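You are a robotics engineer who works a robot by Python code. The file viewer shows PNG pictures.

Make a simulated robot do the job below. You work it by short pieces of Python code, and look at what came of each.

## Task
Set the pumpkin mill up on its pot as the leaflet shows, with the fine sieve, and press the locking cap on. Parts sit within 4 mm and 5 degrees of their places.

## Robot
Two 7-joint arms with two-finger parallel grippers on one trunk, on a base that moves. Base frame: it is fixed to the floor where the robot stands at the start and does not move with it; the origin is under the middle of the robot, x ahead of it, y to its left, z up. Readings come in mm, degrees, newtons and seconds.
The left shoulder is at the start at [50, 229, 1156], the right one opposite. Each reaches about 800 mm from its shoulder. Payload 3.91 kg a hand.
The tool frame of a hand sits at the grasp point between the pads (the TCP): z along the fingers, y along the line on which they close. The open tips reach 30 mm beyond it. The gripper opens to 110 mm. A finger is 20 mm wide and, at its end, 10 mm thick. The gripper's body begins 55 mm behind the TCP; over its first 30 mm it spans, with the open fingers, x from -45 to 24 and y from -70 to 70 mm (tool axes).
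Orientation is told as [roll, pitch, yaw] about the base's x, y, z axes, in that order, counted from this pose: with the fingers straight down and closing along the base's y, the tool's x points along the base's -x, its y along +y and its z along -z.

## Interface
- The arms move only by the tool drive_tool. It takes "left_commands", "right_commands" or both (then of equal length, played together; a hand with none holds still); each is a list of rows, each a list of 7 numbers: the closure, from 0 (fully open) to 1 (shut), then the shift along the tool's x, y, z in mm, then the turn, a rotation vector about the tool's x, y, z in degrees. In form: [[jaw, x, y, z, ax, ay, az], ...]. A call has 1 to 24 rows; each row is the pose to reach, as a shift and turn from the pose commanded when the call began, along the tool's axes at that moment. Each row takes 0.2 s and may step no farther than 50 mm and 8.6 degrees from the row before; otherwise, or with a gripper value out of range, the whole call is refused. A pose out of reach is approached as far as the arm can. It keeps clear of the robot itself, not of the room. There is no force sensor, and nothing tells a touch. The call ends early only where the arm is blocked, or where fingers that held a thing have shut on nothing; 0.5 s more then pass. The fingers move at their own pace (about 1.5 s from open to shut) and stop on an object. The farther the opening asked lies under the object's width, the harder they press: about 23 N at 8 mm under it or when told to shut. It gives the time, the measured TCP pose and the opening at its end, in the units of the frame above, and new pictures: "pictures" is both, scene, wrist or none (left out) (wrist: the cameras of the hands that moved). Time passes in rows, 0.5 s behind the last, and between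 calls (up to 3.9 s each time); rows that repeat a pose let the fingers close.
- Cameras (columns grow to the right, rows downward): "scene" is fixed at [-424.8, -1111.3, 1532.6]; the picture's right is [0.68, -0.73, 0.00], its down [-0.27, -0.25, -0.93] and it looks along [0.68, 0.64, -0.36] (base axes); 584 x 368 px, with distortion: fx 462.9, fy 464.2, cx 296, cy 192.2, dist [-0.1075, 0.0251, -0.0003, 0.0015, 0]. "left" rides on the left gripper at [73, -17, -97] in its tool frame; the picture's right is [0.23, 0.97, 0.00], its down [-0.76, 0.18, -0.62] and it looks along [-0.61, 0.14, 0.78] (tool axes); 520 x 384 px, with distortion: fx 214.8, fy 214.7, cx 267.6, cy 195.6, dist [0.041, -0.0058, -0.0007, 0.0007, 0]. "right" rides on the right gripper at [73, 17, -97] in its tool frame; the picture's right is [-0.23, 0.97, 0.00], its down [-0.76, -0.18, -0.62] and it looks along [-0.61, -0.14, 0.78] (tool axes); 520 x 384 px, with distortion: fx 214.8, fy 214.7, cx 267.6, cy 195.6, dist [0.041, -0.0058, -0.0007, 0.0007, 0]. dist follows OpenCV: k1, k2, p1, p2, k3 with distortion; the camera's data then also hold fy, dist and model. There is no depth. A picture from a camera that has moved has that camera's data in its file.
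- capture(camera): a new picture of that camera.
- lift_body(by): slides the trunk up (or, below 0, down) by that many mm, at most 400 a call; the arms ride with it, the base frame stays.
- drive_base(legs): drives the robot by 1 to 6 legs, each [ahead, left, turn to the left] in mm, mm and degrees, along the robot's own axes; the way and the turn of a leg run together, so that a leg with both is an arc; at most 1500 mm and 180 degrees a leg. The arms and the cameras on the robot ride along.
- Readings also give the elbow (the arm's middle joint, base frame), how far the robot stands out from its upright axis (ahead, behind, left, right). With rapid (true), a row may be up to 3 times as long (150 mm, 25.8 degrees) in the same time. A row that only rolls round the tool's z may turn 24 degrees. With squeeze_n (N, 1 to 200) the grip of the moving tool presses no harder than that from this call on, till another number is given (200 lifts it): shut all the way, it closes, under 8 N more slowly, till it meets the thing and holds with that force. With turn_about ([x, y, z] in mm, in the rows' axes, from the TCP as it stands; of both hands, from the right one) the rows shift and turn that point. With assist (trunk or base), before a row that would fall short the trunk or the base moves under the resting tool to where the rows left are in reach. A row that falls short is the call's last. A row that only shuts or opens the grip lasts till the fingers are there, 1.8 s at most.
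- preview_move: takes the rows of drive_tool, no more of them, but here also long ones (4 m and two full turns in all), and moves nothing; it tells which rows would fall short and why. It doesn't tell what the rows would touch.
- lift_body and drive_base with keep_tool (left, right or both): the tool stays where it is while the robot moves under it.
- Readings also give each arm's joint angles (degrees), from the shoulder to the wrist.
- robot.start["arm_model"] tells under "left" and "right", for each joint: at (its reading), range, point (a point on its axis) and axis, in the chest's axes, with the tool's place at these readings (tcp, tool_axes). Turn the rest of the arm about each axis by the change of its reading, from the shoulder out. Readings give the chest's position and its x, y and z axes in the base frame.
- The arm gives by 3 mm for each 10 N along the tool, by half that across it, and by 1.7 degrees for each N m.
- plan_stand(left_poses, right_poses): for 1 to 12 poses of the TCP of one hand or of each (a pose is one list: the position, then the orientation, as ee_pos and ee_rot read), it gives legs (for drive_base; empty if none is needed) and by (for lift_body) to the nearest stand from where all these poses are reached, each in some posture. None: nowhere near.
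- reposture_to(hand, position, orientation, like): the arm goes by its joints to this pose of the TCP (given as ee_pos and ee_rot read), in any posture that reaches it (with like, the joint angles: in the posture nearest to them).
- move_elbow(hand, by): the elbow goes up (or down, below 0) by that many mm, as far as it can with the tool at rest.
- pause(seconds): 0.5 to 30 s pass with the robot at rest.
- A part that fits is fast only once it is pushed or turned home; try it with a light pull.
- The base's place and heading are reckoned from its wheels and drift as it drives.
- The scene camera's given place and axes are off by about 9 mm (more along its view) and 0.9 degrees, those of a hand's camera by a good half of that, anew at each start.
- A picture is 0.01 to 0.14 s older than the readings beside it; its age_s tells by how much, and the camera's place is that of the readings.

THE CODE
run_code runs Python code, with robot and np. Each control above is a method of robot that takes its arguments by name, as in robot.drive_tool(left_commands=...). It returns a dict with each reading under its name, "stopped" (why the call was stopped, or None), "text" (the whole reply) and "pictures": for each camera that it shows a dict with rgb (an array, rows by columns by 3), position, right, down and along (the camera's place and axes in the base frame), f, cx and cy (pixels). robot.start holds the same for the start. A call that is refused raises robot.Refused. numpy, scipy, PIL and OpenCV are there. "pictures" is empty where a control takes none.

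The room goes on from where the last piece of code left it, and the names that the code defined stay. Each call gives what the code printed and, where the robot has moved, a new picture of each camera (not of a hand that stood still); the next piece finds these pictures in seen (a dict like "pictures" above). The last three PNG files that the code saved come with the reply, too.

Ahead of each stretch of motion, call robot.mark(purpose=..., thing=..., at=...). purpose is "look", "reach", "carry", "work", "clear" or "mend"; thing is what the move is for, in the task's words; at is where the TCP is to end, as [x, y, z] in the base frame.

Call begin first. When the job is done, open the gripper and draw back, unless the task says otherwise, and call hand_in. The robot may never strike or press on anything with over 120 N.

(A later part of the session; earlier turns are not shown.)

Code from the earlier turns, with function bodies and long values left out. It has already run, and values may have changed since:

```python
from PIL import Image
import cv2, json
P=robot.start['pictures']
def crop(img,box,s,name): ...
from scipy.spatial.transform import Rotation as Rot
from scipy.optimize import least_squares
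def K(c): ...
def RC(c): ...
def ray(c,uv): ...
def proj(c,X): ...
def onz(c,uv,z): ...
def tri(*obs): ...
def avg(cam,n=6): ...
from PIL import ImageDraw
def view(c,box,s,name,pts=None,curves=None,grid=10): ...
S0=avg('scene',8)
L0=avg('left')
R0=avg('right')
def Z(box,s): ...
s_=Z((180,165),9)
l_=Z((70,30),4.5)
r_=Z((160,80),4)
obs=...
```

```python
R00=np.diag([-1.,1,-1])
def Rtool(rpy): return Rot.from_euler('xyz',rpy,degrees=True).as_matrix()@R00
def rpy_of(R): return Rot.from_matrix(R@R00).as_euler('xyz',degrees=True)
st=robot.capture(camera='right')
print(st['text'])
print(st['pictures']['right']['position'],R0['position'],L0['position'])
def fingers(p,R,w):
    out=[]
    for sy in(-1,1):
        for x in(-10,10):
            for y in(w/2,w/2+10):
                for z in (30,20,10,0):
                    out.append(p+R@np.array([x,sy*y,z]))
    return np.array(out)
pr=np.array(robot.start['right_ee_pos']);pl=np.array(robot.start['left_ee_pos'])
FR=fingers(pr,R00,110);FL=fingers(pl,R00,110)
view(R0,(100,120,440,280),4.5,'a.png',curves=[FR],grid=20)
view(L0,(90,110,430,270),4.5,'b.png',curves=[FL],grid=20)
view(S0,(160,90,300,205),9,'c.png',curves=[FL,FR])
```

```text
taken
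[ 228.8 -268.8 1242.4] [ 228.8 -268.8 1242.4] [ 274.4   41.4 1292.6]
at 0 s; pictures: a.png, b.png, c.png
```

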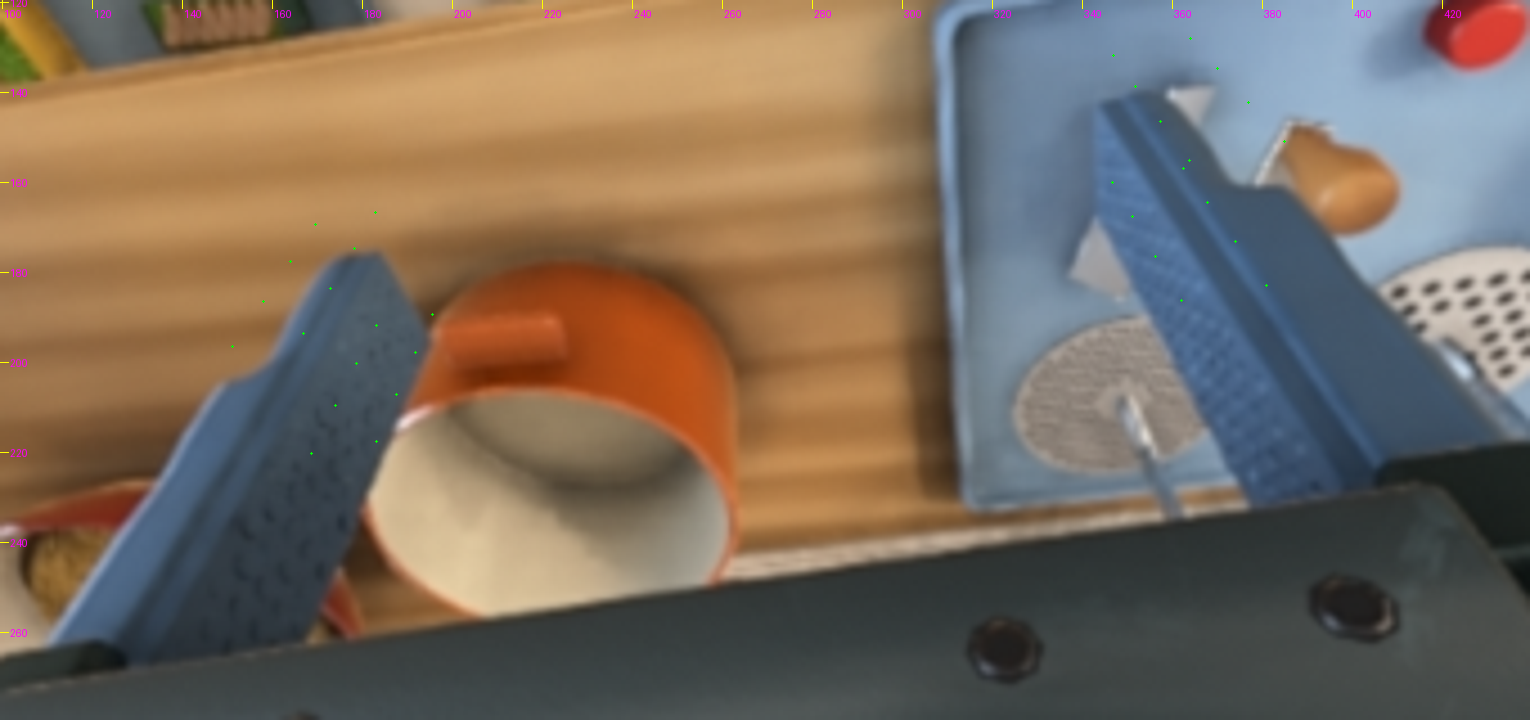

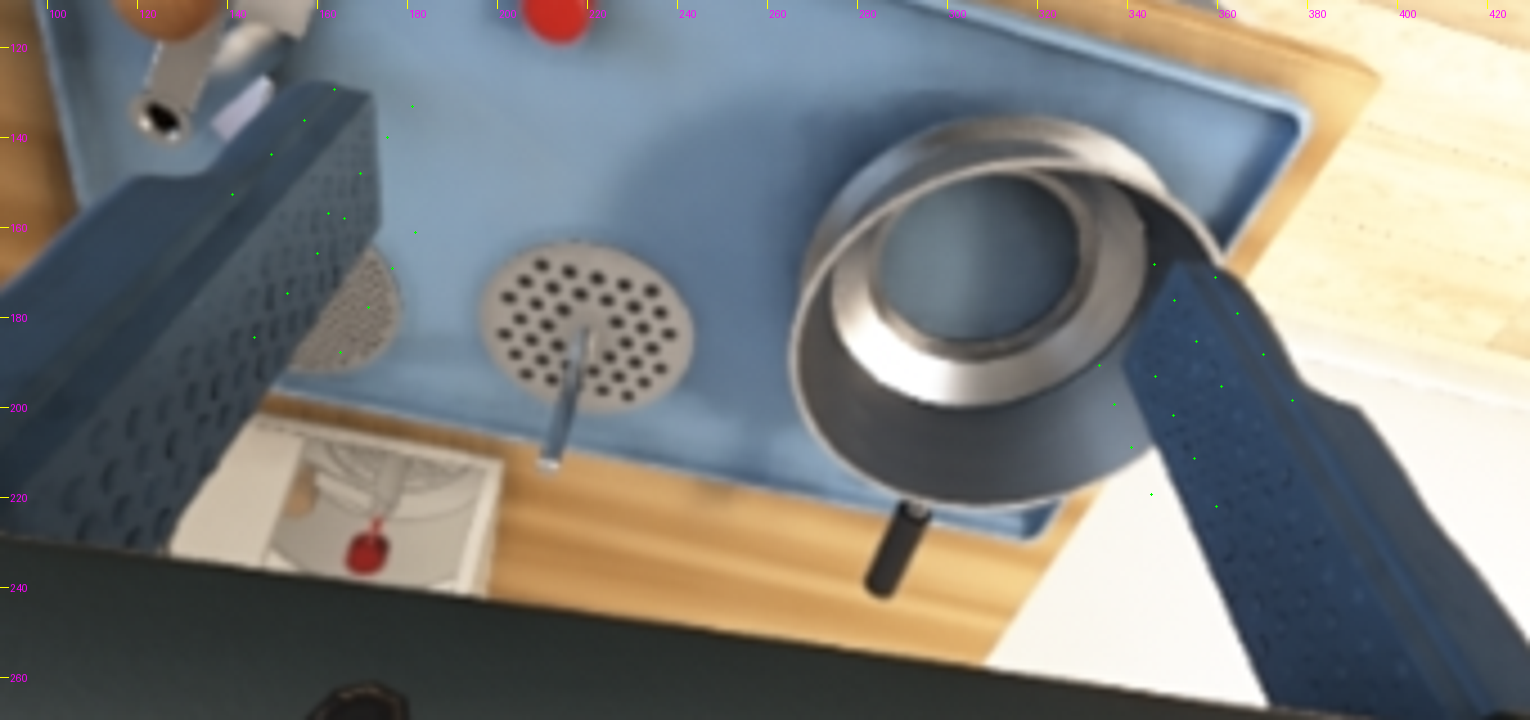

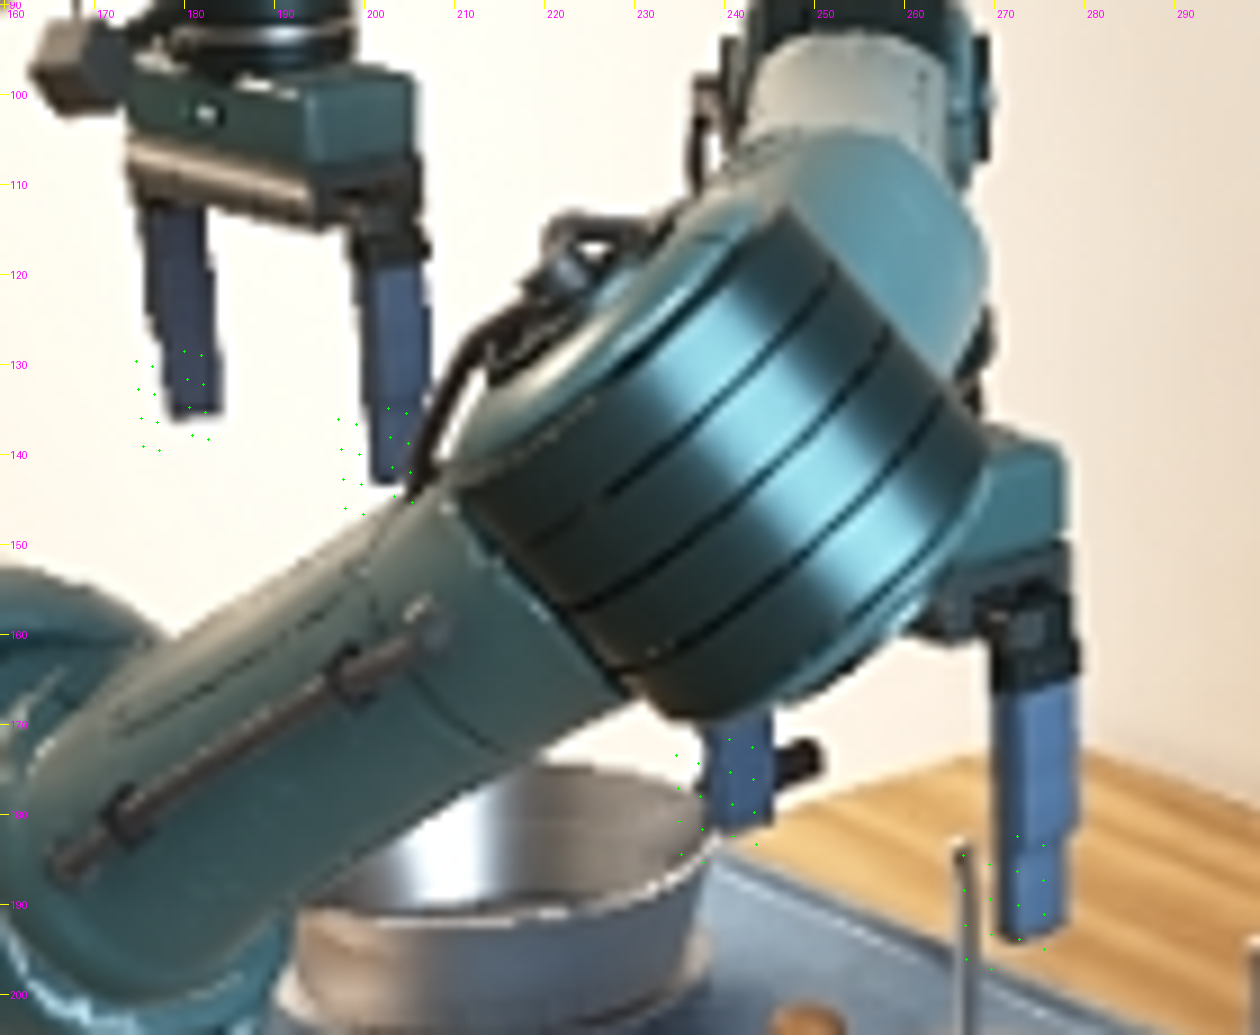

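```python
class BA:
    def __init__(s): s.v={};s.pri={};s.res={}
    def var(s,n,x,sig=None):
        s.v[n]=np.atleast_1d(np.array(x,float))
        if sig is not None: s.pri[n]=(s.v[n].copy(),np.array(sig,float))
    def cam(s,c,v=None):
        v=v or s.v; e=v['cam_'+c['name']]; R=RC(c); d=dict(c)
        d['position']=np.array(c['position'])+R@e[:3]; R2=R@Rot.from_rotvec(np.radians(e[3:])).as_matrix()
        k='pose_'+c.get('id','')
        if k in v:
            d['position']=d['position']+v[k][:3]; R2=Rot.from_rotvec(np.radians(v[k][3:])).as_matrix()@R2
        d['right'],d['down'],d['along']=R2.T; return d
    def solve(s,show=True,free=None):
        ks=[k for k in s.v if free is None or k in free]; n=np.cumsum([0]+[len(s.v[k]) for k in ks])
        def un(x):
            v=dict(s.v); v.update({k:x[n[i]:n[i+1]] for i,k in enumerate(ks)}); return v
        def f(x):
            v=un(x); s.cache={}
            return np.concatenate([(v[k]-m)/sg for k,(m,sg) in s.pri.items()]+[np.ravel(r(v)) for r in s.res.values()])
        r=least_squares(f,np.concatenate([s.v[k] for k in ks]),loss='soft_l1',f_scale=2.,x_scale='jac',max_nfev=40)
        s.v=un(r.x); sd=np.sqrt(np.diag(np.linalg.pinv(r.jac.T@r.jac))); s.sd=un(sd); s.cache={}
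        if show:
            for k in ks:
                if show is True or any(k.startswith(a) for a in show): print(k,s.v[k].round(2),'+-',s.sd[k].round(1))
            print({k:round(float(np.sqrt(np.mean(np.ravel(g(s.v))**2))),1) for k,g in s.res.items() if np.sqrt(np.mean(np.ravel(g(s.v))**2))>1.3})
    def C(s,c,v):
        if c['id'] not in s.cache: s.cache[c['id']]=s.cam(c,v)
        return s.cache[c['id']]
    def pt(s,c,name,uv,sig=.6,fn=None):
        fn=fn or (lambda v:v[name][:3])
        s.res[c['id']+':'+name]=lambda v:(proj(s.C(c,v),fn(v))[0]-uv)/sig
    def circ(s,c,name,uvs,sig=.5,fn=None):
        fn=fn or (lambda v:v[name]); uvs=np.array(uvs,float)
        nn=cv2.undistortPointsIter(uvs[None],K(c),np.array(c['dist']),None,None,(3,50,1e-9)).reshape(-1,2); nn=np.c_[nn,np.ones(len(nn))]
        def r(v):
            cc=s.C(c,v); x,y,z,rad=fn(v); R=RC(cc); o=cc['position']
            def g(n):
                d=n@R.T; P=o+d*((z-o[2])/d[:,2:3]); return np.hypot(P[:,0]-x,P[:,1]-y)-rad
            g0=g(nn); e=.2/c['f']; gx=(g(nn+[e,0,0])-g0)/.2; gy=(g(nn+[0,e,0])-g0)/.2
            return g0/np.hypot(gx,gy)/sig
        s.res[c['id']+':'+name]=r
def circle(x,y,z,r,n=90):
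    a=np.linspace(0,2*np.pi,n,endpoint=False); return np.c_[x+r*np.cos(a),y+r*np.sin(a),z+0*a]
for c,n,i in((S0,'scene','S0'),(L0,'left','L0'),(R0,'right','R0')): c['name']=n;c['id']=i
B=BA()
B.var('cam_scene',np.zeros(6),[6,6,10,.6,.6,.6]);B.var('cam_left',np.zeros(6),[3,3,5,.35,.35,.35]);B.var('cam_right',np.zeros(6),[3,3,5,.35,.35,.35])
for k,o in obs.items():
    B.var(k,tri(*o)[0])
    for c,uv in o: B.pt(c,k,uv,1.2 if k in('traycorner','traycorner2','knob','handle end') else .6)
B.var('fing',[9,55,30],[1.5,.5,.7])
CR=np.array([73,17,-97.]);CL=np.array([73,-17,-97.])
pr=R0['position']-R00@CR; pl=L0['position']-R00@CL
for c,p,uvs in((R0,pr,[(184.2,175.9),(195.7,194.4),(343.5,142.8),(343.5,167.9)]),(L0,pl,[(172.2,130.6),(174.2,159.5),(350.4,167.7),(338.8,190.6)])):
    for j,(sg,uv) in enumerate(zip([(1,-1,1),(-1,-1,1),(1,1,1),(-1,1,1)],uvs)):
        B.pt(c,'f%d'%j,uv,.8,fn=lambda v,p=p,sg=sg:p+R00@(v['fing']*sg))
z=Z((160,90),9)
for j,(p,sy,uv) in enumerate([(pl,1,z(195,417)),(pl,-1,z(397,484)),(pr,1,z(741,827)),(pr,-1,z(1033,933))]):
    B.pt(S0,'f%d'%j,uv,.6,fn=lambda v,p=p,sy=sy:p+R00@np.array([0,sy*(v['fing'][1]+4),v['fing'][2]]))
# circles
z=Z((310,205),12)
B.var('pot',[540,-420,960,85])
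B.circ(S0,'pot',[z(*p) for p in[(222,330),(250,266),(330,220),(430,195),(550,188),(680,203),(790,238),(870,285),(907,350),(870,420),(780,470),(680,489),(580,492),(450,474),(340,438),(260,388)]])
B.circ(R0,'pot',[r_(*p) for p in[(90,605),(112,550),(170,516),(230,507),(300,518),(360,550),(398,595),(408,630),(395,670),(100,645),(140,685),(180,705)]],.7)
B.var('potb',[850,85],[30,30])
B.circ(S0,'potb',[z(*p) for p in[(250,735),(330,805),(450,852),(570,868),(700,855),(800,810),(860,745)]],1,fn=lambda v:[*v['pot'][:2],*v['potb']])
z=Z((255,125),9)
B.var('rim',[510,170,950,90])
B.circ(L0,'rim',[z(*p) for p in[(101,580),(120,475),(180,375),(280,283),(400,222),(500,196),(610,189),(720,205),(830,252),(905,312),(950,375),(115,680),(170,765),(260,830),(370,868),(480,880),(600,866),(700,833),(800,775)]])
B.circ(S0,'rim',[s_(*p) for p in[(130,236),(200,245),(280,246),(370,239),(450,220),(500,197),(530,165),(500,112),(440,96),(380,90)]])
B.var('flange',[890,90],[50,50]);B.var('knee',[890,75],[50,50]);B.var('seat',[865,55],[10,50]);B.var('hole',[860,50],[10,50])
on=lambda a,b:(lambda v:[*v[a][:2],*v[b]])
B.circ(L0,'flange',[z(*p) for p in[(120,400),(160,290),(250,195),(400,118),(560,95),(690,120),(790,180),(845,240)]],.7,fn=on('rim','flange'))
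B.circ(S0,'flange',[s_(*p) for p in[(97,318),(130,348),(200,369),(290,375),(380,366),(460,342),(520,305),(533,280)]],.7,fn=on('rim','flange'))
B.circ(R0,'flange',[r_(*p) for p in[(1352,370),(1365,310),(1400,255),(1370,412),(1410,435)]],1,fn=on('rim','flange'))
B.circ(L0,'knee',[z(*p) for p in[(180,450),(200,545),(270,625),(360,667),(460,680),(570,660),(680,602),(765,515),(808,400),(800,310)]],.6,fn=on('rim','knee'))
B.circ(L0,'seat',[z(*p) for p in[(250,420),(280,510),(360,570),(460,590),(560,567),(650,505),(705,410),(712,340)]],.7,fn=on('rim','seat'))
B.circ(L0,'hole',[z(*p) for p in[(275,420),(310,490),(380,533),(460,543),(550,520),(630,460),(673,370),(655,280),(590,222),(310,305)]],.7,fn=on('rim','hole'))
B.var('disc',[50],[20])
B.circ(L0,'cd',[l_(*p) for p in[(570,675),(595,622),(660,601),(730,618),(775,660),(783,705),(755,755),(700,772),(620,755),(582,715)]],.6,fn=lambda v:[*v['coarse base'],*v['disc']])
B.circ(R0,'cd',[r_(*p) for p in[(990,413),(1040,388),(1100,379),(1150,395),(1162,430),(1140,475),(1100,505)]],.6,fn=lambda v:[*v['coarse base'],*v['disc']])
B.circ(S0,'cd',[s_(*p) for p in[(933,412),(900,375),(830,359),(720,367),(675,390),(750,478),(880,457)]],.6,fn=lambda v:[*v['coarse base'],*v['disc']])
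B.circ(S0,'fd',[s_(*p) for p in[(934,525),(965,487),(1040,464),(1130,465),(1200,490),(1233,530),(1190,578),(1090,596),(990,577)]],.6,fn=lambda v:[*v['fine base'],*v['disc']])
B.circ(R0,'fd',[r_(*p) for p in[(662,522),(680,478),(725,450),(770,442),(680,562),(735,579),(800,565),(828,545)]],.6,fn=lambda v:[*v['fine base'],*v['disc']])
B.circ(L0,'fd',[l_(*p) for p in[(470,608),(490,660),(475,705),(430,731),(390,729)]],.6,fn=lambda v:[*v['fine base'],*v['disc']])
B.res['lev']=lambda v:np.r_[(v['fine base'][2]-v['coarse base'][2])/.3,(v['coarse base'][:2]-v['coarse top'][:2])/.3]
B.solve()
```

```text
cam_scene [-2.9  -4.82  6.65 -0.5  -0.32  0.15] +- [3.8 3.8 7.1 0.2 0.2 0.2]
cam_left [ 2.66 -0.76  8.41 -0.15 -0.12  0.19] +- [0.6 0.7 1.3 0.2 0.2 0.2]
cam_right [ 2.01 -3.7  -6.03 -0.04  0.45  0.17] +- [0.6 0.8 1.4 0.2 0.2 0.1]
captop [426.99 -23.82 877.35] +- [1.6 1.3 2.5]
coarse base [596.11   1.89 865.14] +- [2.3 1.4 2.4]
coarse top [596.03   1.96 968.51] +- [2.3 1.4 2.1]
fine base [ 600.36 -151.27  865.05] +- [2.4 1.2 2.4]
tube top [ 471.26 -145.25  951.89] +- [1.8 1.5 2.3]
knob [ 411.4  -119.9   982.61] +- [1.7 1.2 2.3]
traycorner [ 373.87 -220.73  866.99] +- [2.  1.7 3.3]
traycorner2 [ 652.2  -237.21  873.94] +- [7.5 3.4 6.3]
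handle end [673.96 180.03 940.46] +- [7.9 5.  6.4]
fing [ 9.35 55.34 29.96] +- [0.2 0.4 0.7]
pot [ 534.29 -430.06  951.22   79.57] +- [2.  1.6 2.  0.6]
potb [853.28  74.97] +- [3.8 2.8]
rim [507.67 189.09 947.43  92.96] +- [1.8 1.8 2.1 0.7]
flange [894.02  89.51] +- [2.4 0.9]
knee [890.44  75.09] +- [2.9 1. ]
seat [874.64  56.74] +- [3.3 1.1]
hole [864.6  49.6] +- [2.9 0.7]
disc [56.08] +- [0.4]
{}
at 0 s; pictures: none, as the robot has not moved
```

```python
Sc,Lc,Rc=B.cam(S0),B.cam(L0),B.cam(R0)
z=Z((295,125),8)
cs=[z(258,45),z(1052,243),z(778,968)]
def leaf(p):
    x,y,yaw,tilt,w,h=p; u=np.array([np.sin(yaw),-np.cos(yaw),0]); up=np.array([np.cos(yaw)*np.sin(tilt),np.sin(yaw)*np.sin(tilt),np.cos(tilt)])
    br=np.array([x,y,853.]); return np.array([br-u*w+up*h,br+up*h,br,br-u*w])
r=least_squares(lambda p:np.r_[(proj(Sc,leaf(p)[:3])-cs).ravel(),(proj(Lc,leaf(p)[3])[0]-l_(593,820))],[690,-450,0,.4,380,280])
print(r.x,np.degrees(r.x[2:4]),r.fun.round(1)); LF=leaf(r.x);print(LF.round())
W,H=int(r.x[4]*3.5),int(r.x[5]*3.5)
gx,gy=np.meshgrid(np.linspace(0,1,W),np.linspace(0,1,H))
X=LF[0]+gx.reshape(-1,1)*(LF[1]-LF[0])+gy.reshape(-1,1)*(LF[3]-LF[0])
uv=proj(Sc,X).reshape(H,W,2).astype(np.float32)
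Image.fromarray(cv2.remap(S0['rgb'],uv[...,0],uv[...,1],cv2.INTER_LANCZOS4)).save('a.png')
z=Z((310,205),12)
e1=tri((Sc,z(168,492)),(Rc,r_(145,447)));e2=tri((Sc,z(325,577)),(Rc,r_(256,440)));print(e1,e2)
m=(e1[0]+e2[0])/2;print('ear az',np.degrees(np.arctan2(*(m[:2]-B.v['pot'][:2])[::-1])), np.degrees(np.arctan2(*(e1[0]-e2[0])[1::-1])))
z=Z((255,125),9)
for uv in (z(345,885),z(275,1035)):
    h=onz(Lc,uv,940);print(h,np.degrees(np.arctan2(*(h[:2]-B.v['rim'][:2])[::-1])))
cx,cy=B.v['rim'][:2]
cur=[circle(*B.v['rim'])]+[circle(cx,cy,*B.v[k]) for k in('flange','knee','seat','hole')]
view(Sc,(180,165,260,225),16,'b.png',curves=cur)
view(Sc,(180,165,260,225),16,'c.png')
```

```text
[ 6.93176084e+02 -4.53822789e+02 -4.76698811e-02  5.09782128e-01
  4.13177084e+02  2.99494249e+02] [-2.731283   29.20836439] [ 0.2  0.4 -0.3 -0.4  0.2  0.3  0.2 -0. ]
[[ 859.  -48. 1114.]
 [ 839. -461. 1114.]
 [ 693. -454.  853.]
 [ 713.  -41.  853.]]
(array([ 402.9, -424.2,  962.2]), [4.2, 4.2]) (array([ 463.7, -410.6,  902. ]), [7.4, 7.4])
ear az 172.85656616712825 -167.3913932066338
[614.26365224 181.5456962  940.        ] -4.047195160015985
[674.75346621 180.12252014 940.        ] -3.071370292126395
at 0 s; pictures: a.png, b.png, c.png
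```

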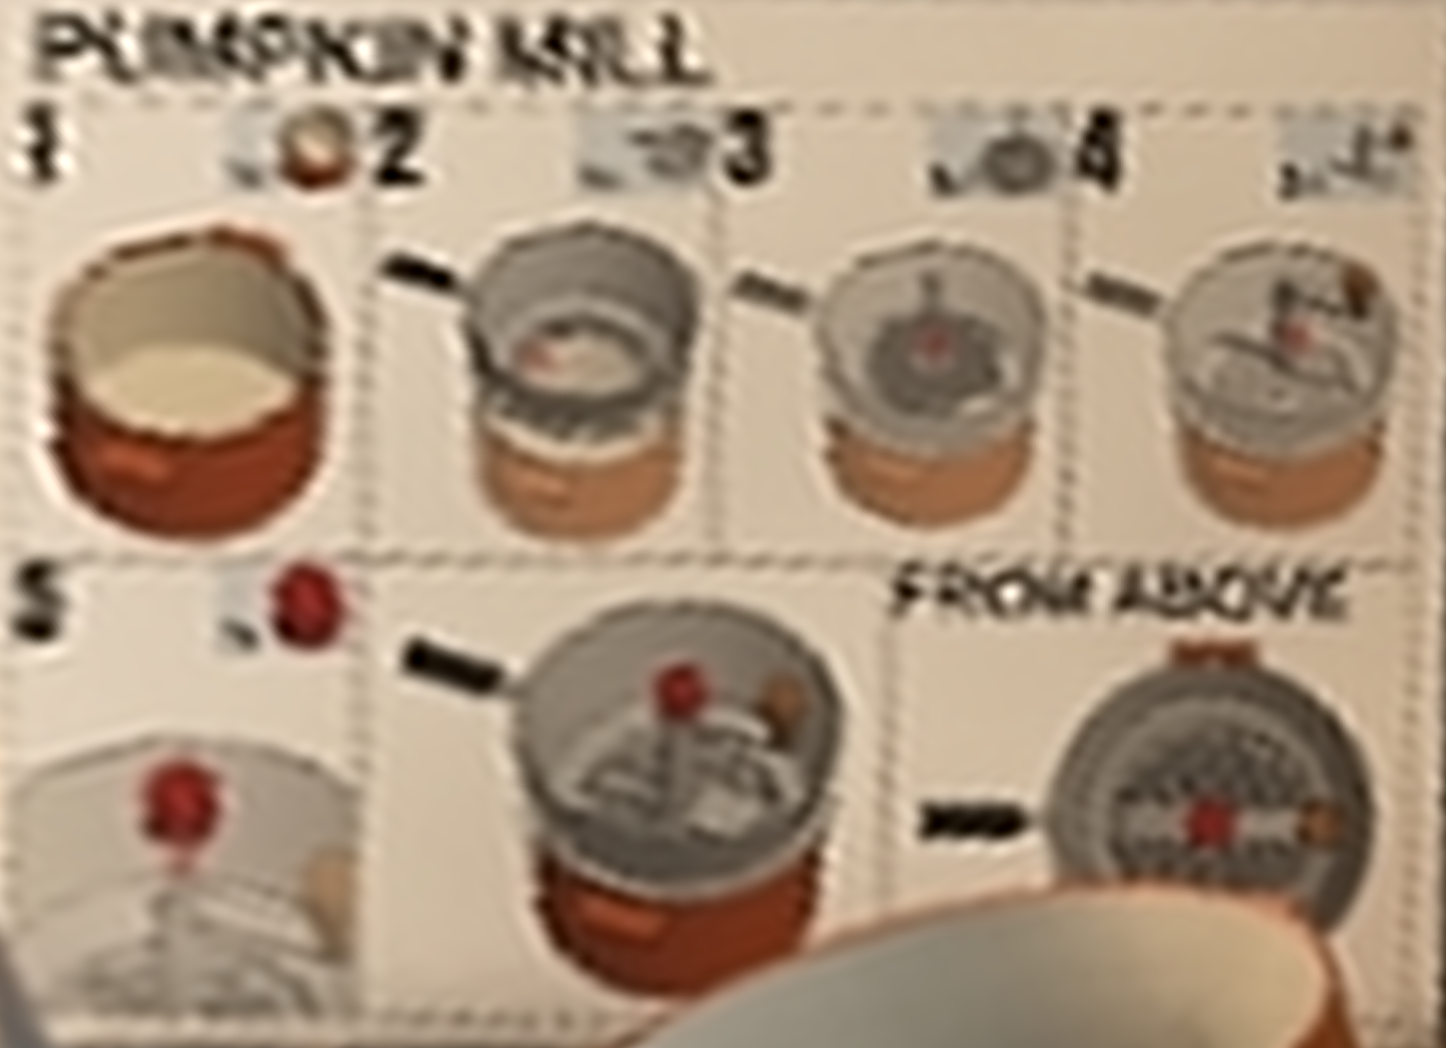

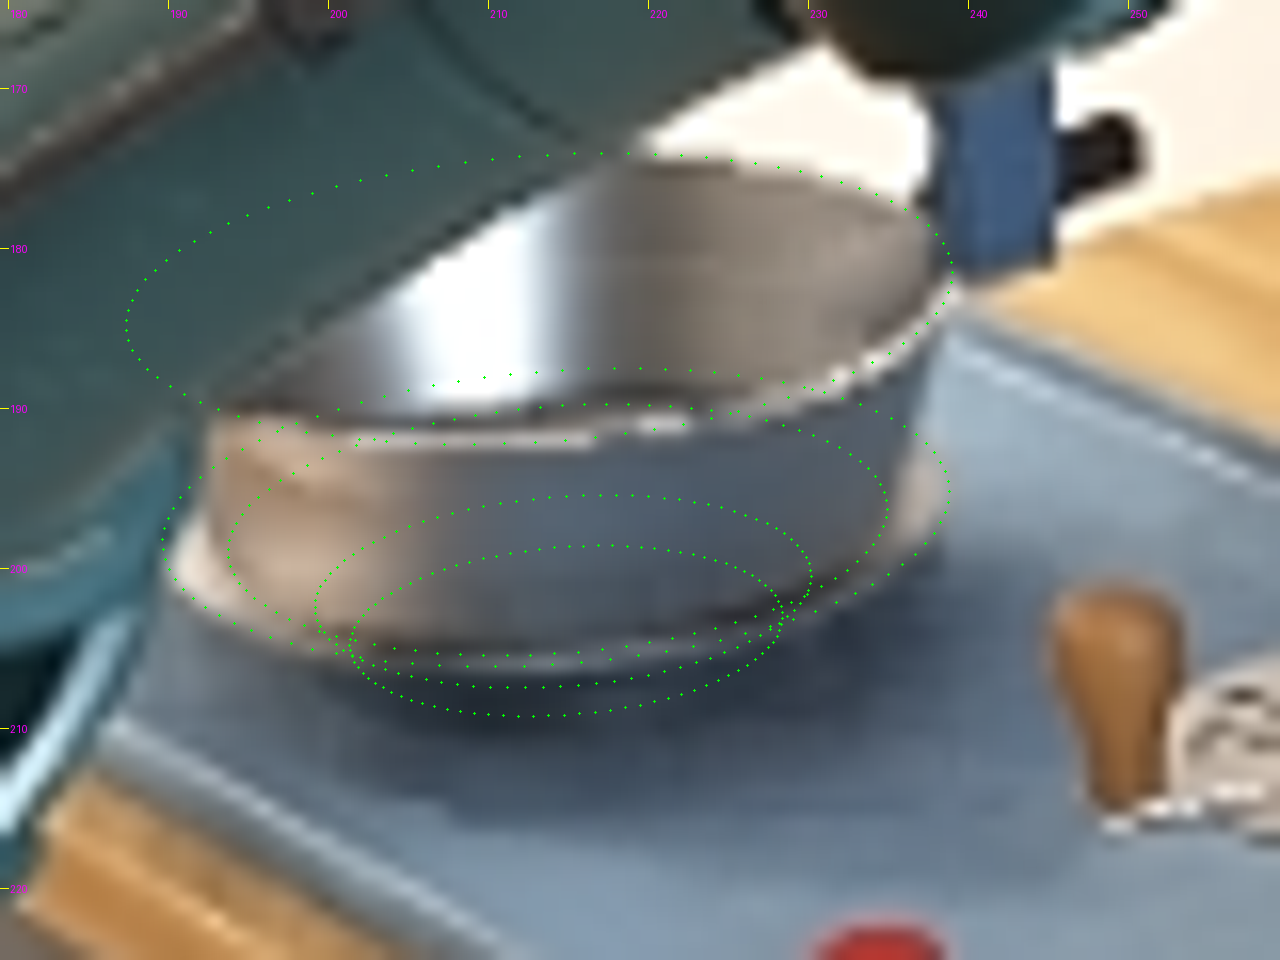

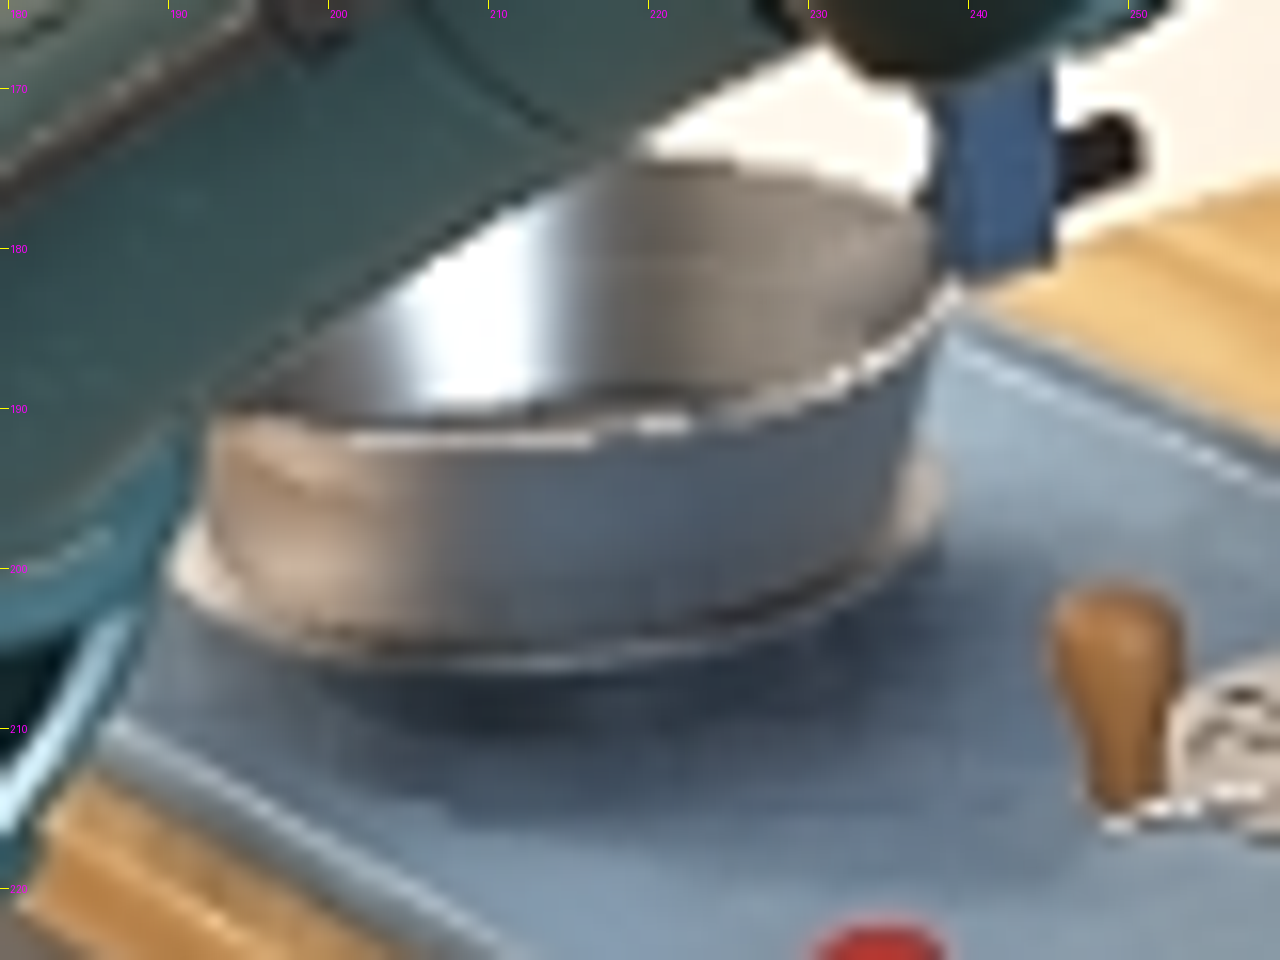

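```python
z=Z((310,205),12)
e1=tri((Sc,z(168,492)),(Rc,r_(256,440)));e2=tri((Sc,z(325,577)),(Rc,r_(145,447)));print(e1,e2)
m=(e1[0]+e2[0])/2;print('ear az',np.degrees(np.arctan2(*(m[:2]-B.v['pot'][:2])[::-1])), np.degrees(np.arctan2(*(e1[0]-e2[0])[1::-1])))
from scipy.spatial.transform import Slerp
from scipy.ndimage import gaussian_filter1d
CMD={'right':[pr.copy(),R00.copy(),0.],'left':[pl.copy(),R00.copy(),0.]}
J=lambda w:float(np.clip(1-w/110,0,1))
def poses(hand,wps,n=None,v=42,w=7.5,blend=30,start=None,ease=.25):
    """wps: (pos, R or None, jaw or None); corners are rounded, ends eased"""
    p0,R0_,j0=start or CMD[hand]
    P=[np.array(p0,float)]+[np.array(a[0],float) for a in wps]
    Rs=[R0_]+[a[1] for a in wps]; Js=[j0]+[a[2] for a in wps]
    d=np.r_[0,np.cumsum([max(np.linalg.norm(P[i+1]-P[i]),1e-3) for i in range(len(wps))])]
    if Rs[-1] is None: Rs[-1]=[r for r in Rs if r is not None][-1]
    if Js[-1] is None: Js[-1]=[r for r in Js if r is not None][-1]
    s=np.linspace(0,d[-1],801); P=np.array(P); X=np.stack([np.interp(s,d,P[:,k]) for k in range(3)],1)
    for i in range(1,len(P)-1):
        b=min(blend,(d[i]-d[i-1])/2,(d[i+1]-d[i])/2); m=abs(s-d[i])<b; t=((s[m]-d[i]+b)/(2*b))[:,None]
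        A=P[i]+(P[i-1]-P[i])*b/(d[i]-d[i-1]); C=P[i]+(P[i+1]-P[i])*b/(d[i+1]-d[i]); X[m]=(1-t)**2*A+2*t*(1-t)*P[i]+t*t*C
    ir=[i for i,r in enumerate(Rs) if r is not None]; ij=[i for i,r in enumerate(Js) if r is not None]
    sl=Slerp(d[ir],Rot.from_matrix([Rs[i] for i in ir])); Q=sl(s)
    cost=np.maximum(np.linalg.norm(np.diff(X,axis=0),axis=1)/v,np.degrees((Q[:-1].inv()*Q[1:]).magnitude())/w)+1e-9; c=np.r_[0,np.cumsum(cost)]
    if n is None: n=int(min(24,max(2,np.ceil(c[-1]+2))))
    t=np.linspace(0,1,401); e=min(.5,2./n); vel=np.minimum(1,np.minimum(t,1-t)/e+.1); u=np.cumsum(vel); u=(u-u[0])/(u[-1]-u[0])
    ss=np.clip(np.interp(np.interp(np.arange(1,n+1)/n,t,u)*c[-1],c,s),0,d[-1])
    return [[np.array([np.interp(a,s,X[:,k]) for k in range(3)]),sl(a).as_matrix(),float(np.interp(a,d[ij],[Js[i] for i in ij]))] for a in ss]
def rows(hand,ps):
    p0,R,_=CMD[hand]
    return [[round(j,4)]+[round(float(x),3) for x in np.r_[R.T@(p-p0),np.degrees(Rot.from_matrix(R.T@Q).as_rotvec())]] for p,Q,j in ps]
LOG=[]
def run(right=None,left=None,**kw):
    global last
    a={}
    if right: a['right_commands']=rows('right',right)
    if left: a['left_commands']=rows('left',left)
    last=robot.drive_tool(**a,**kw)
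    for h,ps in(('right',right),('left',left)):
        if ps:
            CMD[h]=[ps[-1][0].copy(),ps[-1][1].copy(),ps[-1][2]]
            print(h,'cmd',CMD[h][0].round(1),rpy_of(CMD[h][1]).round(1))
    print(last['stopped'],last['text']); LOG.append(({h:list(CMD[h]) for h in CMD},last)); return last
def prev(right=None,left=None):
    a={}
    if right: a['right_commands']=rows('right',right)
    if left: a['left_commands']=rows('left',left)
    print(robot.preview_move(**a)['text'])
def bodygrasp(c,zrim,haz,tilt=16.5,depth=12):
    R=Rtool([tilt,0,haz-90]); a=np.radians(haz+180)
    return np.array([c[0]+93*np.cos(a),c[1]+93*np.sin(a),zrim])+R[:,2]*depth,R
g,Rg=bodygrasp(B.v['rim'],947.4,-3.3);print(g,Rg.round(2))
g2,Rg2=bodygrasp(B.v['pot'],1007,87);print(g2)
pre=g-Rg[:,2]*85
pR=poses('right',[(pre+[-5,-40,60],Rg,J(50)),(pre,Rg,J(50))],n=20)
pL=poses('left',[([270,470,1196],Rtool([0,0,0]),0)],n=13); pL=pL+[pL[-1]]*7
prev(pR,pL)
prev([pR[9],pR[-1],[g,Rg,0],[g+[0,0,150],Rg,0],[g2+[0,0,80],Rg2,0],[g2,Rg2,0],[g2-Rg2[:,2]*70,Rg2,0]],[pL[-1]]*7)
```

```text
(array([ 434.5, -393.5,  934.3]), [0.9, 0.9]) (array([ 427.5, -444. ,  934.1]), [1.4, 1.4])
ear az 173.7529843158848 82.1082975717643
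[418.22565518 194.24503    935.89416318] [[ 0.06  0.96  0.28]
 [ 1.   -0.06 -0.02]
 [ 0.    0.28 -0.96]]
[ 529.59664609 -519.52519322  995.49416318]
left hand would fall short: row 10, 11, 12, 13, 14, 15, 16, 17, 18, 19, 20 (row 10: joint 1, 6 at its end (1 is at the shoulder); short by 31.0 mm and 0.0 degrees; another posture of the arm reaches the last pose; with assist the robot looks for a place from which the rows are in reach)
right hand would fall short: row 9, 10, 11, 12, 13, 14, 15, 16, 17, 18, 19, 20 (row 9: joint 2 at its end (1 is at the shoulder); short by 10.0 mm and 2.0 degrees; the last pose is in reach with the trunk moved by 100.0 mm; with assist the robot looks for a place from which the rows are in reach)
left hand would fall short: row 1, 2, 3, 4, 5, 6, 7 (row 1: joint 1, 6 at its end (1 is at the shoulder); short by 110.0 mm and 0.0 degrees; another posture of the arm reaches the last pose; with assist the robot looks for a place from which the rows are in reach)
right hand would fall short: row 1, 2, 3, 4, 5, 6, 7 (row 1: joint 2 at its end (1 is at the shoulder); short by 37.0 mm and 7.0 degrees; another posture of the arm reaches the last pose; with assist the robot looks for a place from which the rows are in reach)
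at 0 s; pictures: scene
```

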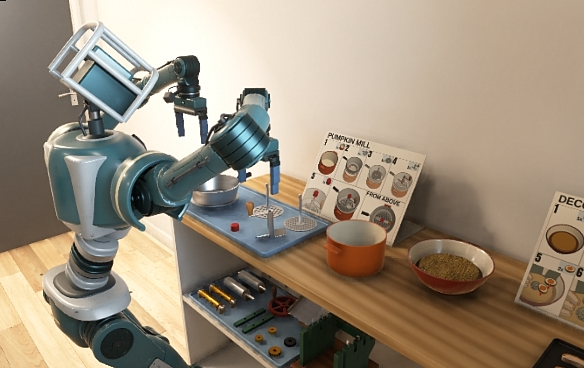

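```python
AM=robot.start['arm_model']
def fk(h,q):
    m=AM[h]; R=np.eye(3);t=np.zeros(3);pts=[]
    for i in range(7):
        p=np.array(m['point'][i]);a=np.array(m['axis'][i]);a=a/np.linalg.norm(a); pts.append(R@p+t)
        Ri=cv2.Rodrigues(a*np.radians(q[i]-m['at'][i]))[0]; t=t+R@(p-Ri@p); R=R@Ri
    return R@np.array(m['tcp'])+t,R@np.array(m['tool_axes']).T,pts
def ik(h,p,R,q0,ch,wm=1.):
    rg=np.array(AM[h]['range']);mid=rg.mean(1);hw=(rg[:,1]-rg[:,0])/2
    def f(q):
        a,b,_=fk(h,q); return np.r_[a+ch-p,300*cv2.Rodrigues(b@R.T)[0].ravel(),.01*(q-q0),wm*.5*((q-mid)/hw)**6]
    r=least_squares(f,np.clip(q0,rg[:,0]+.1,rg[:,1]-.1),bounds=(rg[:,0],rg[:,1]),max_nfev=60); return r.x,np.linalg.norm(r.fun[:6])
def follow(h,ps,q,ch,tag=''):
    E=0;rg=np.array(AM[h]['range']);mm=np.full(7,999.)
    for p,R,_ in ps:
        q,e=ik(h,p,R,q,ch);E=max(E,e);mm=np.minimum(mm,np.minimum(q-rg[:,0],rg[:,1]-q))
    print(tag,'err %.1f'%E,'q',q.round(),'margin',mm.round(),'elbow',(fk(h,q)[2][3]+ch).round()); return q
np.set_printoptions(suppress=True,linewidth=160)
for dz in (60,120):
    ch=np.array([0,0,1157.6+dz]);q=np.array(AM['right']['at']);st=[pr+[0,0,dz],R00,0]
    g2,Rg2=bodygrasp(B.v['pot'],1007,83.5)
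    seq=[('pre',pre,Rg),('g',g,Rg),('lift',g+[0,0,160],Rg),('over',g2+[0,0,90],Rg2),('set',g2,Rg2),('back',g2-Rg2[:,2]*70,Rg2),
     ('sv',[600,-151,1050],R00),('svg',[600,-151,950],R00),('svl',[600,-151,1120],R00),('svo',[534,-430,1120],R00),('svs',[534,-430,1012],R00)]
    for n,p,R in seq:
        ps=poses('right',[(p,R,0)],start=st);q=follow('right',ps,q,ch,'%d %s'%(dz,n));st=ps[-1]
for tgt,R in(([270,400,1316],R00),([420,400,1316],R00),([430,330,1330],R00),([450,300,1400],Rtool([0,-30,0]))):
    follow('left',poses('left',[(tgt,R,0)],start=[pl+[0,0,120],R00,0]),np.array(AM['left']['at']),ch,str(tgt))
```

```text
60 pre err 255.4 q [-66. 147.  71. 127. -95.  54.   7.] margin [ 0.  0. 63. 15. 69. 28. 42.] elbow [ 300. -382. 1322.]
60 g err 280.0 q [ -66.  147.   62.  126. -102.   46.    8.] margin [  0.   0.  77.  17.  62.  62. 164.] elbow [ 300. -383. 1319.]
60 lift err 275.6 q [-66. 147.  80. 123. -90.  60.   3.] margin [  0.   0.  67.  18.  63.  55. 164.] elbow [ 299. -381. 1324.]
60 over err 230.3 q [ -66.  116.   63.   63.  -65.   86. -172.] margin [ 0.  0. 68. 22. 74. 29.  0.] elbow [ 193. -499. 1271.]
60 set err 59.6 q [ -66.  116.   47.   69.  -61.   70. -172.] margin [ 0. 31. 86. 62. 99. 30.  0.] elbow [ 193. -500. 1266.]
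60 back err 59.1 q [ -66.  114.   60.   65.  -66.   83. -172.] margin [ 0. 31. 87. 63. 98. 32.  0.] elbow [ 186. -504. 1267.]
60 sv err 74.0 q [ -66.  147.   59.   83.  -68.   69. -138.] margin [ 0.  0. 88. 61. 96. 33.  0.] elbow [ 300. -384. 1318.]
60 svg err 103.4 q [ -66.  147.   46.   89.  -67.   53. -138.] margin [ 0.  0. 90. 55. 96. 48. 34.] elbow [ 300. -386. 1314.]
60 svl err 99.1 q [ -66.  147.   69.   79.  -69.   80. -139.] margin [ 0.  0. 78. 56. 95. 35. 33.] elbow [ 300. -382. 1321.]
60 svo err 57.4 q [ -59.  129.   54.   66.  -68.   88. -171.] margin [ 0.  0. 79. 64. 90. 24.  1.] elbow [ 235. -459. 1314.]
60 svs err 0.0 q [ -64.  132.   39.   69.  -61.   69. -172.] margin [ 2. 15. 98. 65. 99. 31.  0.] elbow [ 250. -452. 1299.]
120 pre err 271.8 q [ -66.  147.   65.  128. -100.   48.    9.] margin [ 0.  0. 70. 13. 64. 28. 41.] elbow [ 300. -383. 1379.]
120 g err 303.4 q [ -66.  147.   56.  127. -106.   41.   10.] margin [  0.   0.  83.  16.  58.  67. 162.] elbow [ 300. -384. 1377.]
120 lift err 298.0 q [-66. 147.  73. 124. -94.  55.   5.] margin [  0.   0.  74.  17.  59.  60. 162.] elbow [ 299. -382. 1382.]
120 over err 239.5 q [ -66.  116.   53.   67.  -62.   76. -172.] margin [ 0.  0. 75. 20. 70. 39.  0.] elbow [ 192. -501. 1327.]
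120 set err 73.5 q [ -66.  118.   37.   73.  -58.   59. -172.] margin [  0.  29.  96.  66. 102.  41.   0.] elbow [ 200. -496. 1327.]
120 back err 72.2 q [ -66.  115.   49.   68.  -63.   72. -172.] margin [  0.  29.  98.  66. 101.  43.   0.] elbow [ 186. -504. 1324.]
120 sv err 89.1 q [ -66.  147.   51.   87.  -67.   59. -138.] margin [ 0.  0. 96. 57. 97. 43.  0.] elbow [ 300. -385. 1375.]
120 svg err 130.8 q [ -66.  147.   39.   92.  -68.   44. -137.] margin [ 0.  0. 98. 52. 96. 58. 34.] elbow [ 300. -387. 1372.]
120 svl err 125.2 q [ -66.  147.   60.   82.  -68.   70. -139.] margin [ 0.  0. 87. 52. 96. 45. 33.] elbow [ 300. -383. 1378.]
120 svo err 63.3 q [ -65.  128.   54.   69.  -70.   81. -170.] margin [ 0.  0. 88. 63. 94. 34.  2.] elbow [ 238. -465. 1351.]
120 svs err 9.5 q [ -66.  136.   29.   71.  -56.   57. -172.] margin [ 0. 11. 96. 67. 95. 37.  0.] elbow [ 266. -439. 1355.]
[270, 400, 1316] err 39.7 q [ 170.   77. -133.  115.  119. -115.   38.] margin [ 0. 49. 14. 24. 36.  0. 85.] elbow [  78.  528. 1356.]
[420, 400, 1316] err 0.0 q [ 143.   62. -119.   88.  113. -109.   23.] margin [27. 49. 28. 38. 43.  5. 87.] elbow [ 155.  495. 1400.]
[430, 330, 1330] err 0.0 q [ 139.   54. -114.   89.  117. -108.   33.] margin [31. 49. 33. 40. 44.  5. 87.] elbow [ 183.  470. 1420.]
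[450, 300, 1400] err 0.0 q [140.  58. -98.  99. 102. -97.  41.] margin [30. 49. 49. 39. 47.  5. 87.] elbow [ 169.  482. 1413.]
at 0 s; pictures: none, as the robot has not moved
```

```python
rng=np.random.default_rng(0)
def sols(h,p,R,ch,n=25):
    rg=np.array(AM[h]['range']);out=[]
    for i in range(n):
        q,e=ik(h,p,R,rng.uniform(rg[:,0],rg[:,1]),ch)
        if e<1:
            for k in range(3): q,e=ik(h,p,R,q,ch,3)
            if not any(np.abs(q-o).max()<50 for o in out): out.append(q)
    return out
Ry=lambda y:Rtool([0,0,y])
seq=[('pre',pre,Rg),('g',g,Rg),('lift',g+[0,0,160],Rg),('over',g2+[0,0,90],Rg2),('set',g2,Rg2),('back',g2-Rg2[:,2]*70,Rg2),
     ('sv',[600,-151,1050],R00),('svg',[600,-151,950],R00),('svl',[600,-151,1120],R00),('svo',[534,-430,1120],R00),('svs',[534,-430,1012],R00),('cr',[471,-145,950],Ry(-20)),('cro',[534,-430,1140],Ry(85)),('cap',[427,-24,895],Ry(0))]
for dz in (0,100):
    ch=np.array([0,0,1157.6+dz])
    for q in sols('right',pre+[0,-100,120],Rg,ch):
        print('SOL',dz,q.round())
        q0=np.array(AM['right']['at']);print(np.array([fk('right',q0+(q-q0)*t)[0]+ch for t in np.linspace(0,1,6)]).round().tolist())
        st=[pre+[0,-100,120],Rg,0]
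        for n,p,R in seq:
            ps=poses('right',[(p,R,0)],start=st,v=80,w=15);q=follow('right',ps,q,ch,'  %s'%(n));st=ps[-1]
print(robot.plan_stand(right_poses=[list(np.r_[p,rpy_of(R)]) for n,p,R in seq[1:13]])['text'])
print(robot.plan_stand(left_poses=[list(np.r_[p,rpy_of(R)]) for n,p,R in seq[1:13]])['text'])
```

```text
SOL 0 [118.  -2. -89.  88. -78.  92.   3.]
[[302.0, -287.0, 1145.0], [334.0, -336.0, 1135.0], [392.0, -286.0, 1111.0], [434.0, -147.0, 1126.0], [416.0, 5.0, 1147.0], [394.0, 96.0, 1137.0]]
  pre err 0.0 q [104. -21. -96.  71. -91.  86.   5.] margin [ 51.   2.  51.  57.  73.  26. 166.] elbow [ 325. -100. 1224.]
  g err 0.0 q [  89.  -21.  -97.   67. -105.   84.    3.] margin [ 69.   2.  50.  65.  59.  29. 167.] elbow [ 332. -100. 1150.]
  lift err 0.0 q [110. -21. -88.  62. -88.  93.  -3.] margin [ 60.   2.  52.  60.  59.  20. 169.] elbow [ 315.  -98. 1252.]
  over err 34.5 q [  89.   60.  -63.   55.  -90.  109. -172.] margin [60.  8. 58. 38. 74.  6.  0.] elbow [ 221. -488. 1164.]
  set err 37.2 q [  75.   62.  -60.   60.  -90.   99. -172.] margin [83. 83. 85. 54. 74.  7.  0.] elbow [ 207. -495. 1127.]
  back err 46.2 q [  86.   62.  -62.   57.  -90.  106. -172.] margin [84. 85. 85. 55. 74.  9.  0.] elbow [ 210. -495. 1155.]
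  sv err 32.2 q [  99.   19.  -92.   54.  -84.   96. -144.] margin [70. 42. 55. 52. 74.  9.  0.] elbow [ 346. -309. 1205.]
  svg err 0.0 q [  90.   20.  -94.   57.  -88.   87. -143.] margin [72. 42. 51. 53. 76. 20. 28.] elbow [ 348. -315. 1156.]
  svl err 0.0 q [ 108.   15.  -97.   47.  -76.  100. -148.] margin [62. 38. 50. 45. 78. 15. 24.] elbow [ 340. -290. 1251.]
  svo err 0.0 q [ 117.   51. -107.   61.  -77.  101. -171.] margin [53. 42. 40. 49. 87. 14.  1.] elbow [ 241. -457. 1247.]
  svs err 0.0 q [ 104.   56. -105.   69.  -81.   90. -168.] margin [55. 75. 39. 61. 83. 16.  2.] elbow [ 237. -474. 1199.]
  cr err 0.0 q [  96.   36. -101.   98.  -86.   82.  -99.] margin [66. 59. 42. 46. 78. 26. 10.] elbow [ 311. -396. 1181.]
  cro err 284.1 q [  97.   56.  -69.  113.  -84.  115. -172.] margin [68. 61. 47. 31. 74.  0.  0.] elbow [ 238. -474. 1188.]
  cap err 255.6 q [  81.   19.  -92.   97.  -99.   86. -102.] margin [75. 42. 55. 32. 65.  0.  0.] elbow [ 345. -312. 1109.]
SOL 100 [103.  -1. -91.  95. -93.  90.   9.]
[[302.0, -287.0, 1245.0], [334.0, -338.0, 1213.0], [389.0, -286.0, 1163.0], [429.0, -145.0, 1151.0], [416.0, 6.0, 1154.0], [394.0, 96.0, 1137.0]]
  pre err 0.0 q [  84.  -21.  -95.   71. -111.   87.    6.] margin [ 67.   2.  48.  52.  53.  27. 162.] elbow [ 331. -101. 1226.]
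  g err 0.0 q [  72.  -22.  -98.   60. -121.   81.    0.] margin [ 88.   1.  49.  58.  43.  29. 166.] elbow [ 316.  -95. 1169.]
  lift err 0.0 q [  86.  -21.  -81.   67. -114.   98.   -2.] margin [ 84.   1.  50.  60.  44.  17. 170.] elbow [ 332.  -99. 1240.]
  over err 37.9 q [  74.   62.  -60.   60.  -90.   98. -172.] margin [82.  7. 63. 34. 50. 17.  0.] elbow [ 205. -496. 1224.]
  set err 47.7 q [  64.   62.  -61.   62.  -90.   86. -172.] margin [98. 84. 86. 59. 74. 19.  0.] elbow [ 198. -495. 1196.]
  back err 51.3 q [  71.   64.  -60.   61.  -90.   94. -172.] margin [99. 83. 86. 59. 74. 21.  0.] elbow [ 196. -500. 1218.]
  sv err 37.2 q [  88.   20.  -91.   57.  -91.   88. -143.] margin [82. 43. 56. 55. 70. 21.  0.] elbow [ 348. -315. 1249.]
  svg err 0.0 q [  80.   17.  -94.   51.  -93.   78. -145.] margin [83. 40. 53. 49. 71. 28. 27.] elbow [ 347. -301. 1202.]
  svl err 0.0 q [  97.   19.  -94.   56.  -84.   93. -144.] margin [73. 41. 53. 51. 72. 22. 27.] elbow [ 347. -313. 1294.]
  svo err 0.0 q [ 100.   56.  -97.   68.  -85.   94. -168.] margin [70. 46. 50. 57. 78. 21.  4.] elbow [ 237. -475. 1289.]
  svs err 0.0 q [  87.   56.  -96.   68.  -88.   81. -168.] margin [71. 79. 50. 66. 76. 23.  4.] elbow [ 240. -474. 1246.]
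  cr err 0.0 q [ 81.  35. -99.  94. -99.  77. -99.] margin [83. 58. 47. 50. 65. 34. 11.] elbow [ 312. -390. 1213.]
  cro err 246.1 q [ 130.   48. -147.  117. -110.   59. -172.] margin [39. 60.  0. 27. 54. 30.  0.] elbow [ 225. -452. 1385.]
  cap err 221.8 q [  82.   14. -112.   89.  -98.   66. -102.] margin [39. 37.  0. 27. 58. 37.  0.] elbow [ 351. -287. 1210.]
SOL 100 [ 145.  -17. -129.   95.  137.  -48.  172.]
[[302.0, -287.0, 1245.0], [327.0, -224.0, 1337.0], [415.0, -203.0, 1447.0], [472.0, 6.0, 1447.0], [385.0, 201.0, 1276.0], [394.0, 96.0, 1137.0]]
  pre err 47.9 q [  60.  -23.  -71.   72.   35. -105.  172.] margin [26.  0. 17. 52. 25. 10.  0.] elbow [ 293.  -91. 1123.]
  g err 0.3 q [ 58. -22. -80.  60.  37. -91. 171.] margin [111.   0.  67.  58. 127.  12.   0.] elbow [ 289.  -94. 1112.]
  lift err 4.4 q [  74.  -23.  -69.   68.   48. -107.  172.] margin [ 96.   0.  69.  60. 116.   8.   0.] elbow [ 320.  -91. 1189.]
  over err 0.0 q [  76.   55.  -56.   44.   85. -102.   -6.] margin [94.  5. 77. 34. 79.  8.  1.] elbow [ 237. -475. 1224.]
  set err 0.0 q [ 69.  54. -63.  41.  91. -90. -10.] margin [ 94.  77.  84.  39.  73.  15. 162.] elbow [ 236. -470. 1198.]
  back err 0.0 q [ 80.  55. -68.  37.  92. -97. -12.] margin [ 90.  78.  79.  35.  72.  18. 160.] elbow [ 240. -473. 1232.]
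  sv err 0.0 q [ 89.  20. -91.  57.  90. -88.  37.] margin [ 81.  43.  56.  43.  71.  19. 135.] elbow [ 348. -315. 1251.]
  svg err 0.0 q [ 82.  17. -99.  51.  91. -76.  35.] margin [ 82.  40.  48.  49.  73.  29. 135.] elbow [ 349. -300. 1211.]
  svl err 0.0 q [ 92.  19. -84.  56.  88. -97.  37.] margin [ 78.  41.  51.  51.  75.  17. 135.] elbow [ 349. -312. 1273.]
  svo err 0.0 q [ 91.  56. -81.  69.  87. -99.  12.] margin [ 78.  46.  63.  57.  76.  16. 136.] elbow [ 240. -474. 1264.]
  svs err 0.0 q [ 81.  56. -86.  68.  87. -85.  12.] margin [ 80.  79.  61.  66.  76.  19. 159.] elbow [ 238. -475. 1230.]
  cr err 0.0 q [ 78.  35. -95.  94.  79. -79.  80.] margin [89. 58. 52. 50. 77. 31. 92.] elbow [ 309. -391. 1200.]
  cro err 0.0 q [  95.   55.  -84.   68.   89. -100.  -73.] margin [75. 60. 53. 49. 74. 15. 98.] elbow [ 241. -473. 1277.]
  cap err 0.0 q [  73.   17. -100.   89.   73.  -76.   76.] margin [75. 40. 47. 46. 73. 17. 96.] elbow [ 338. -300. 1165.]
legs: [[0.0, -75.0, 0.0], [0.0, 0.0, 30.0]]
by: 0.0
legs: [[0.0, -300.0, 0.0], [0.0, 0.0, -60.0]]
by: 0.0
at 0 s; pictures: scene
```

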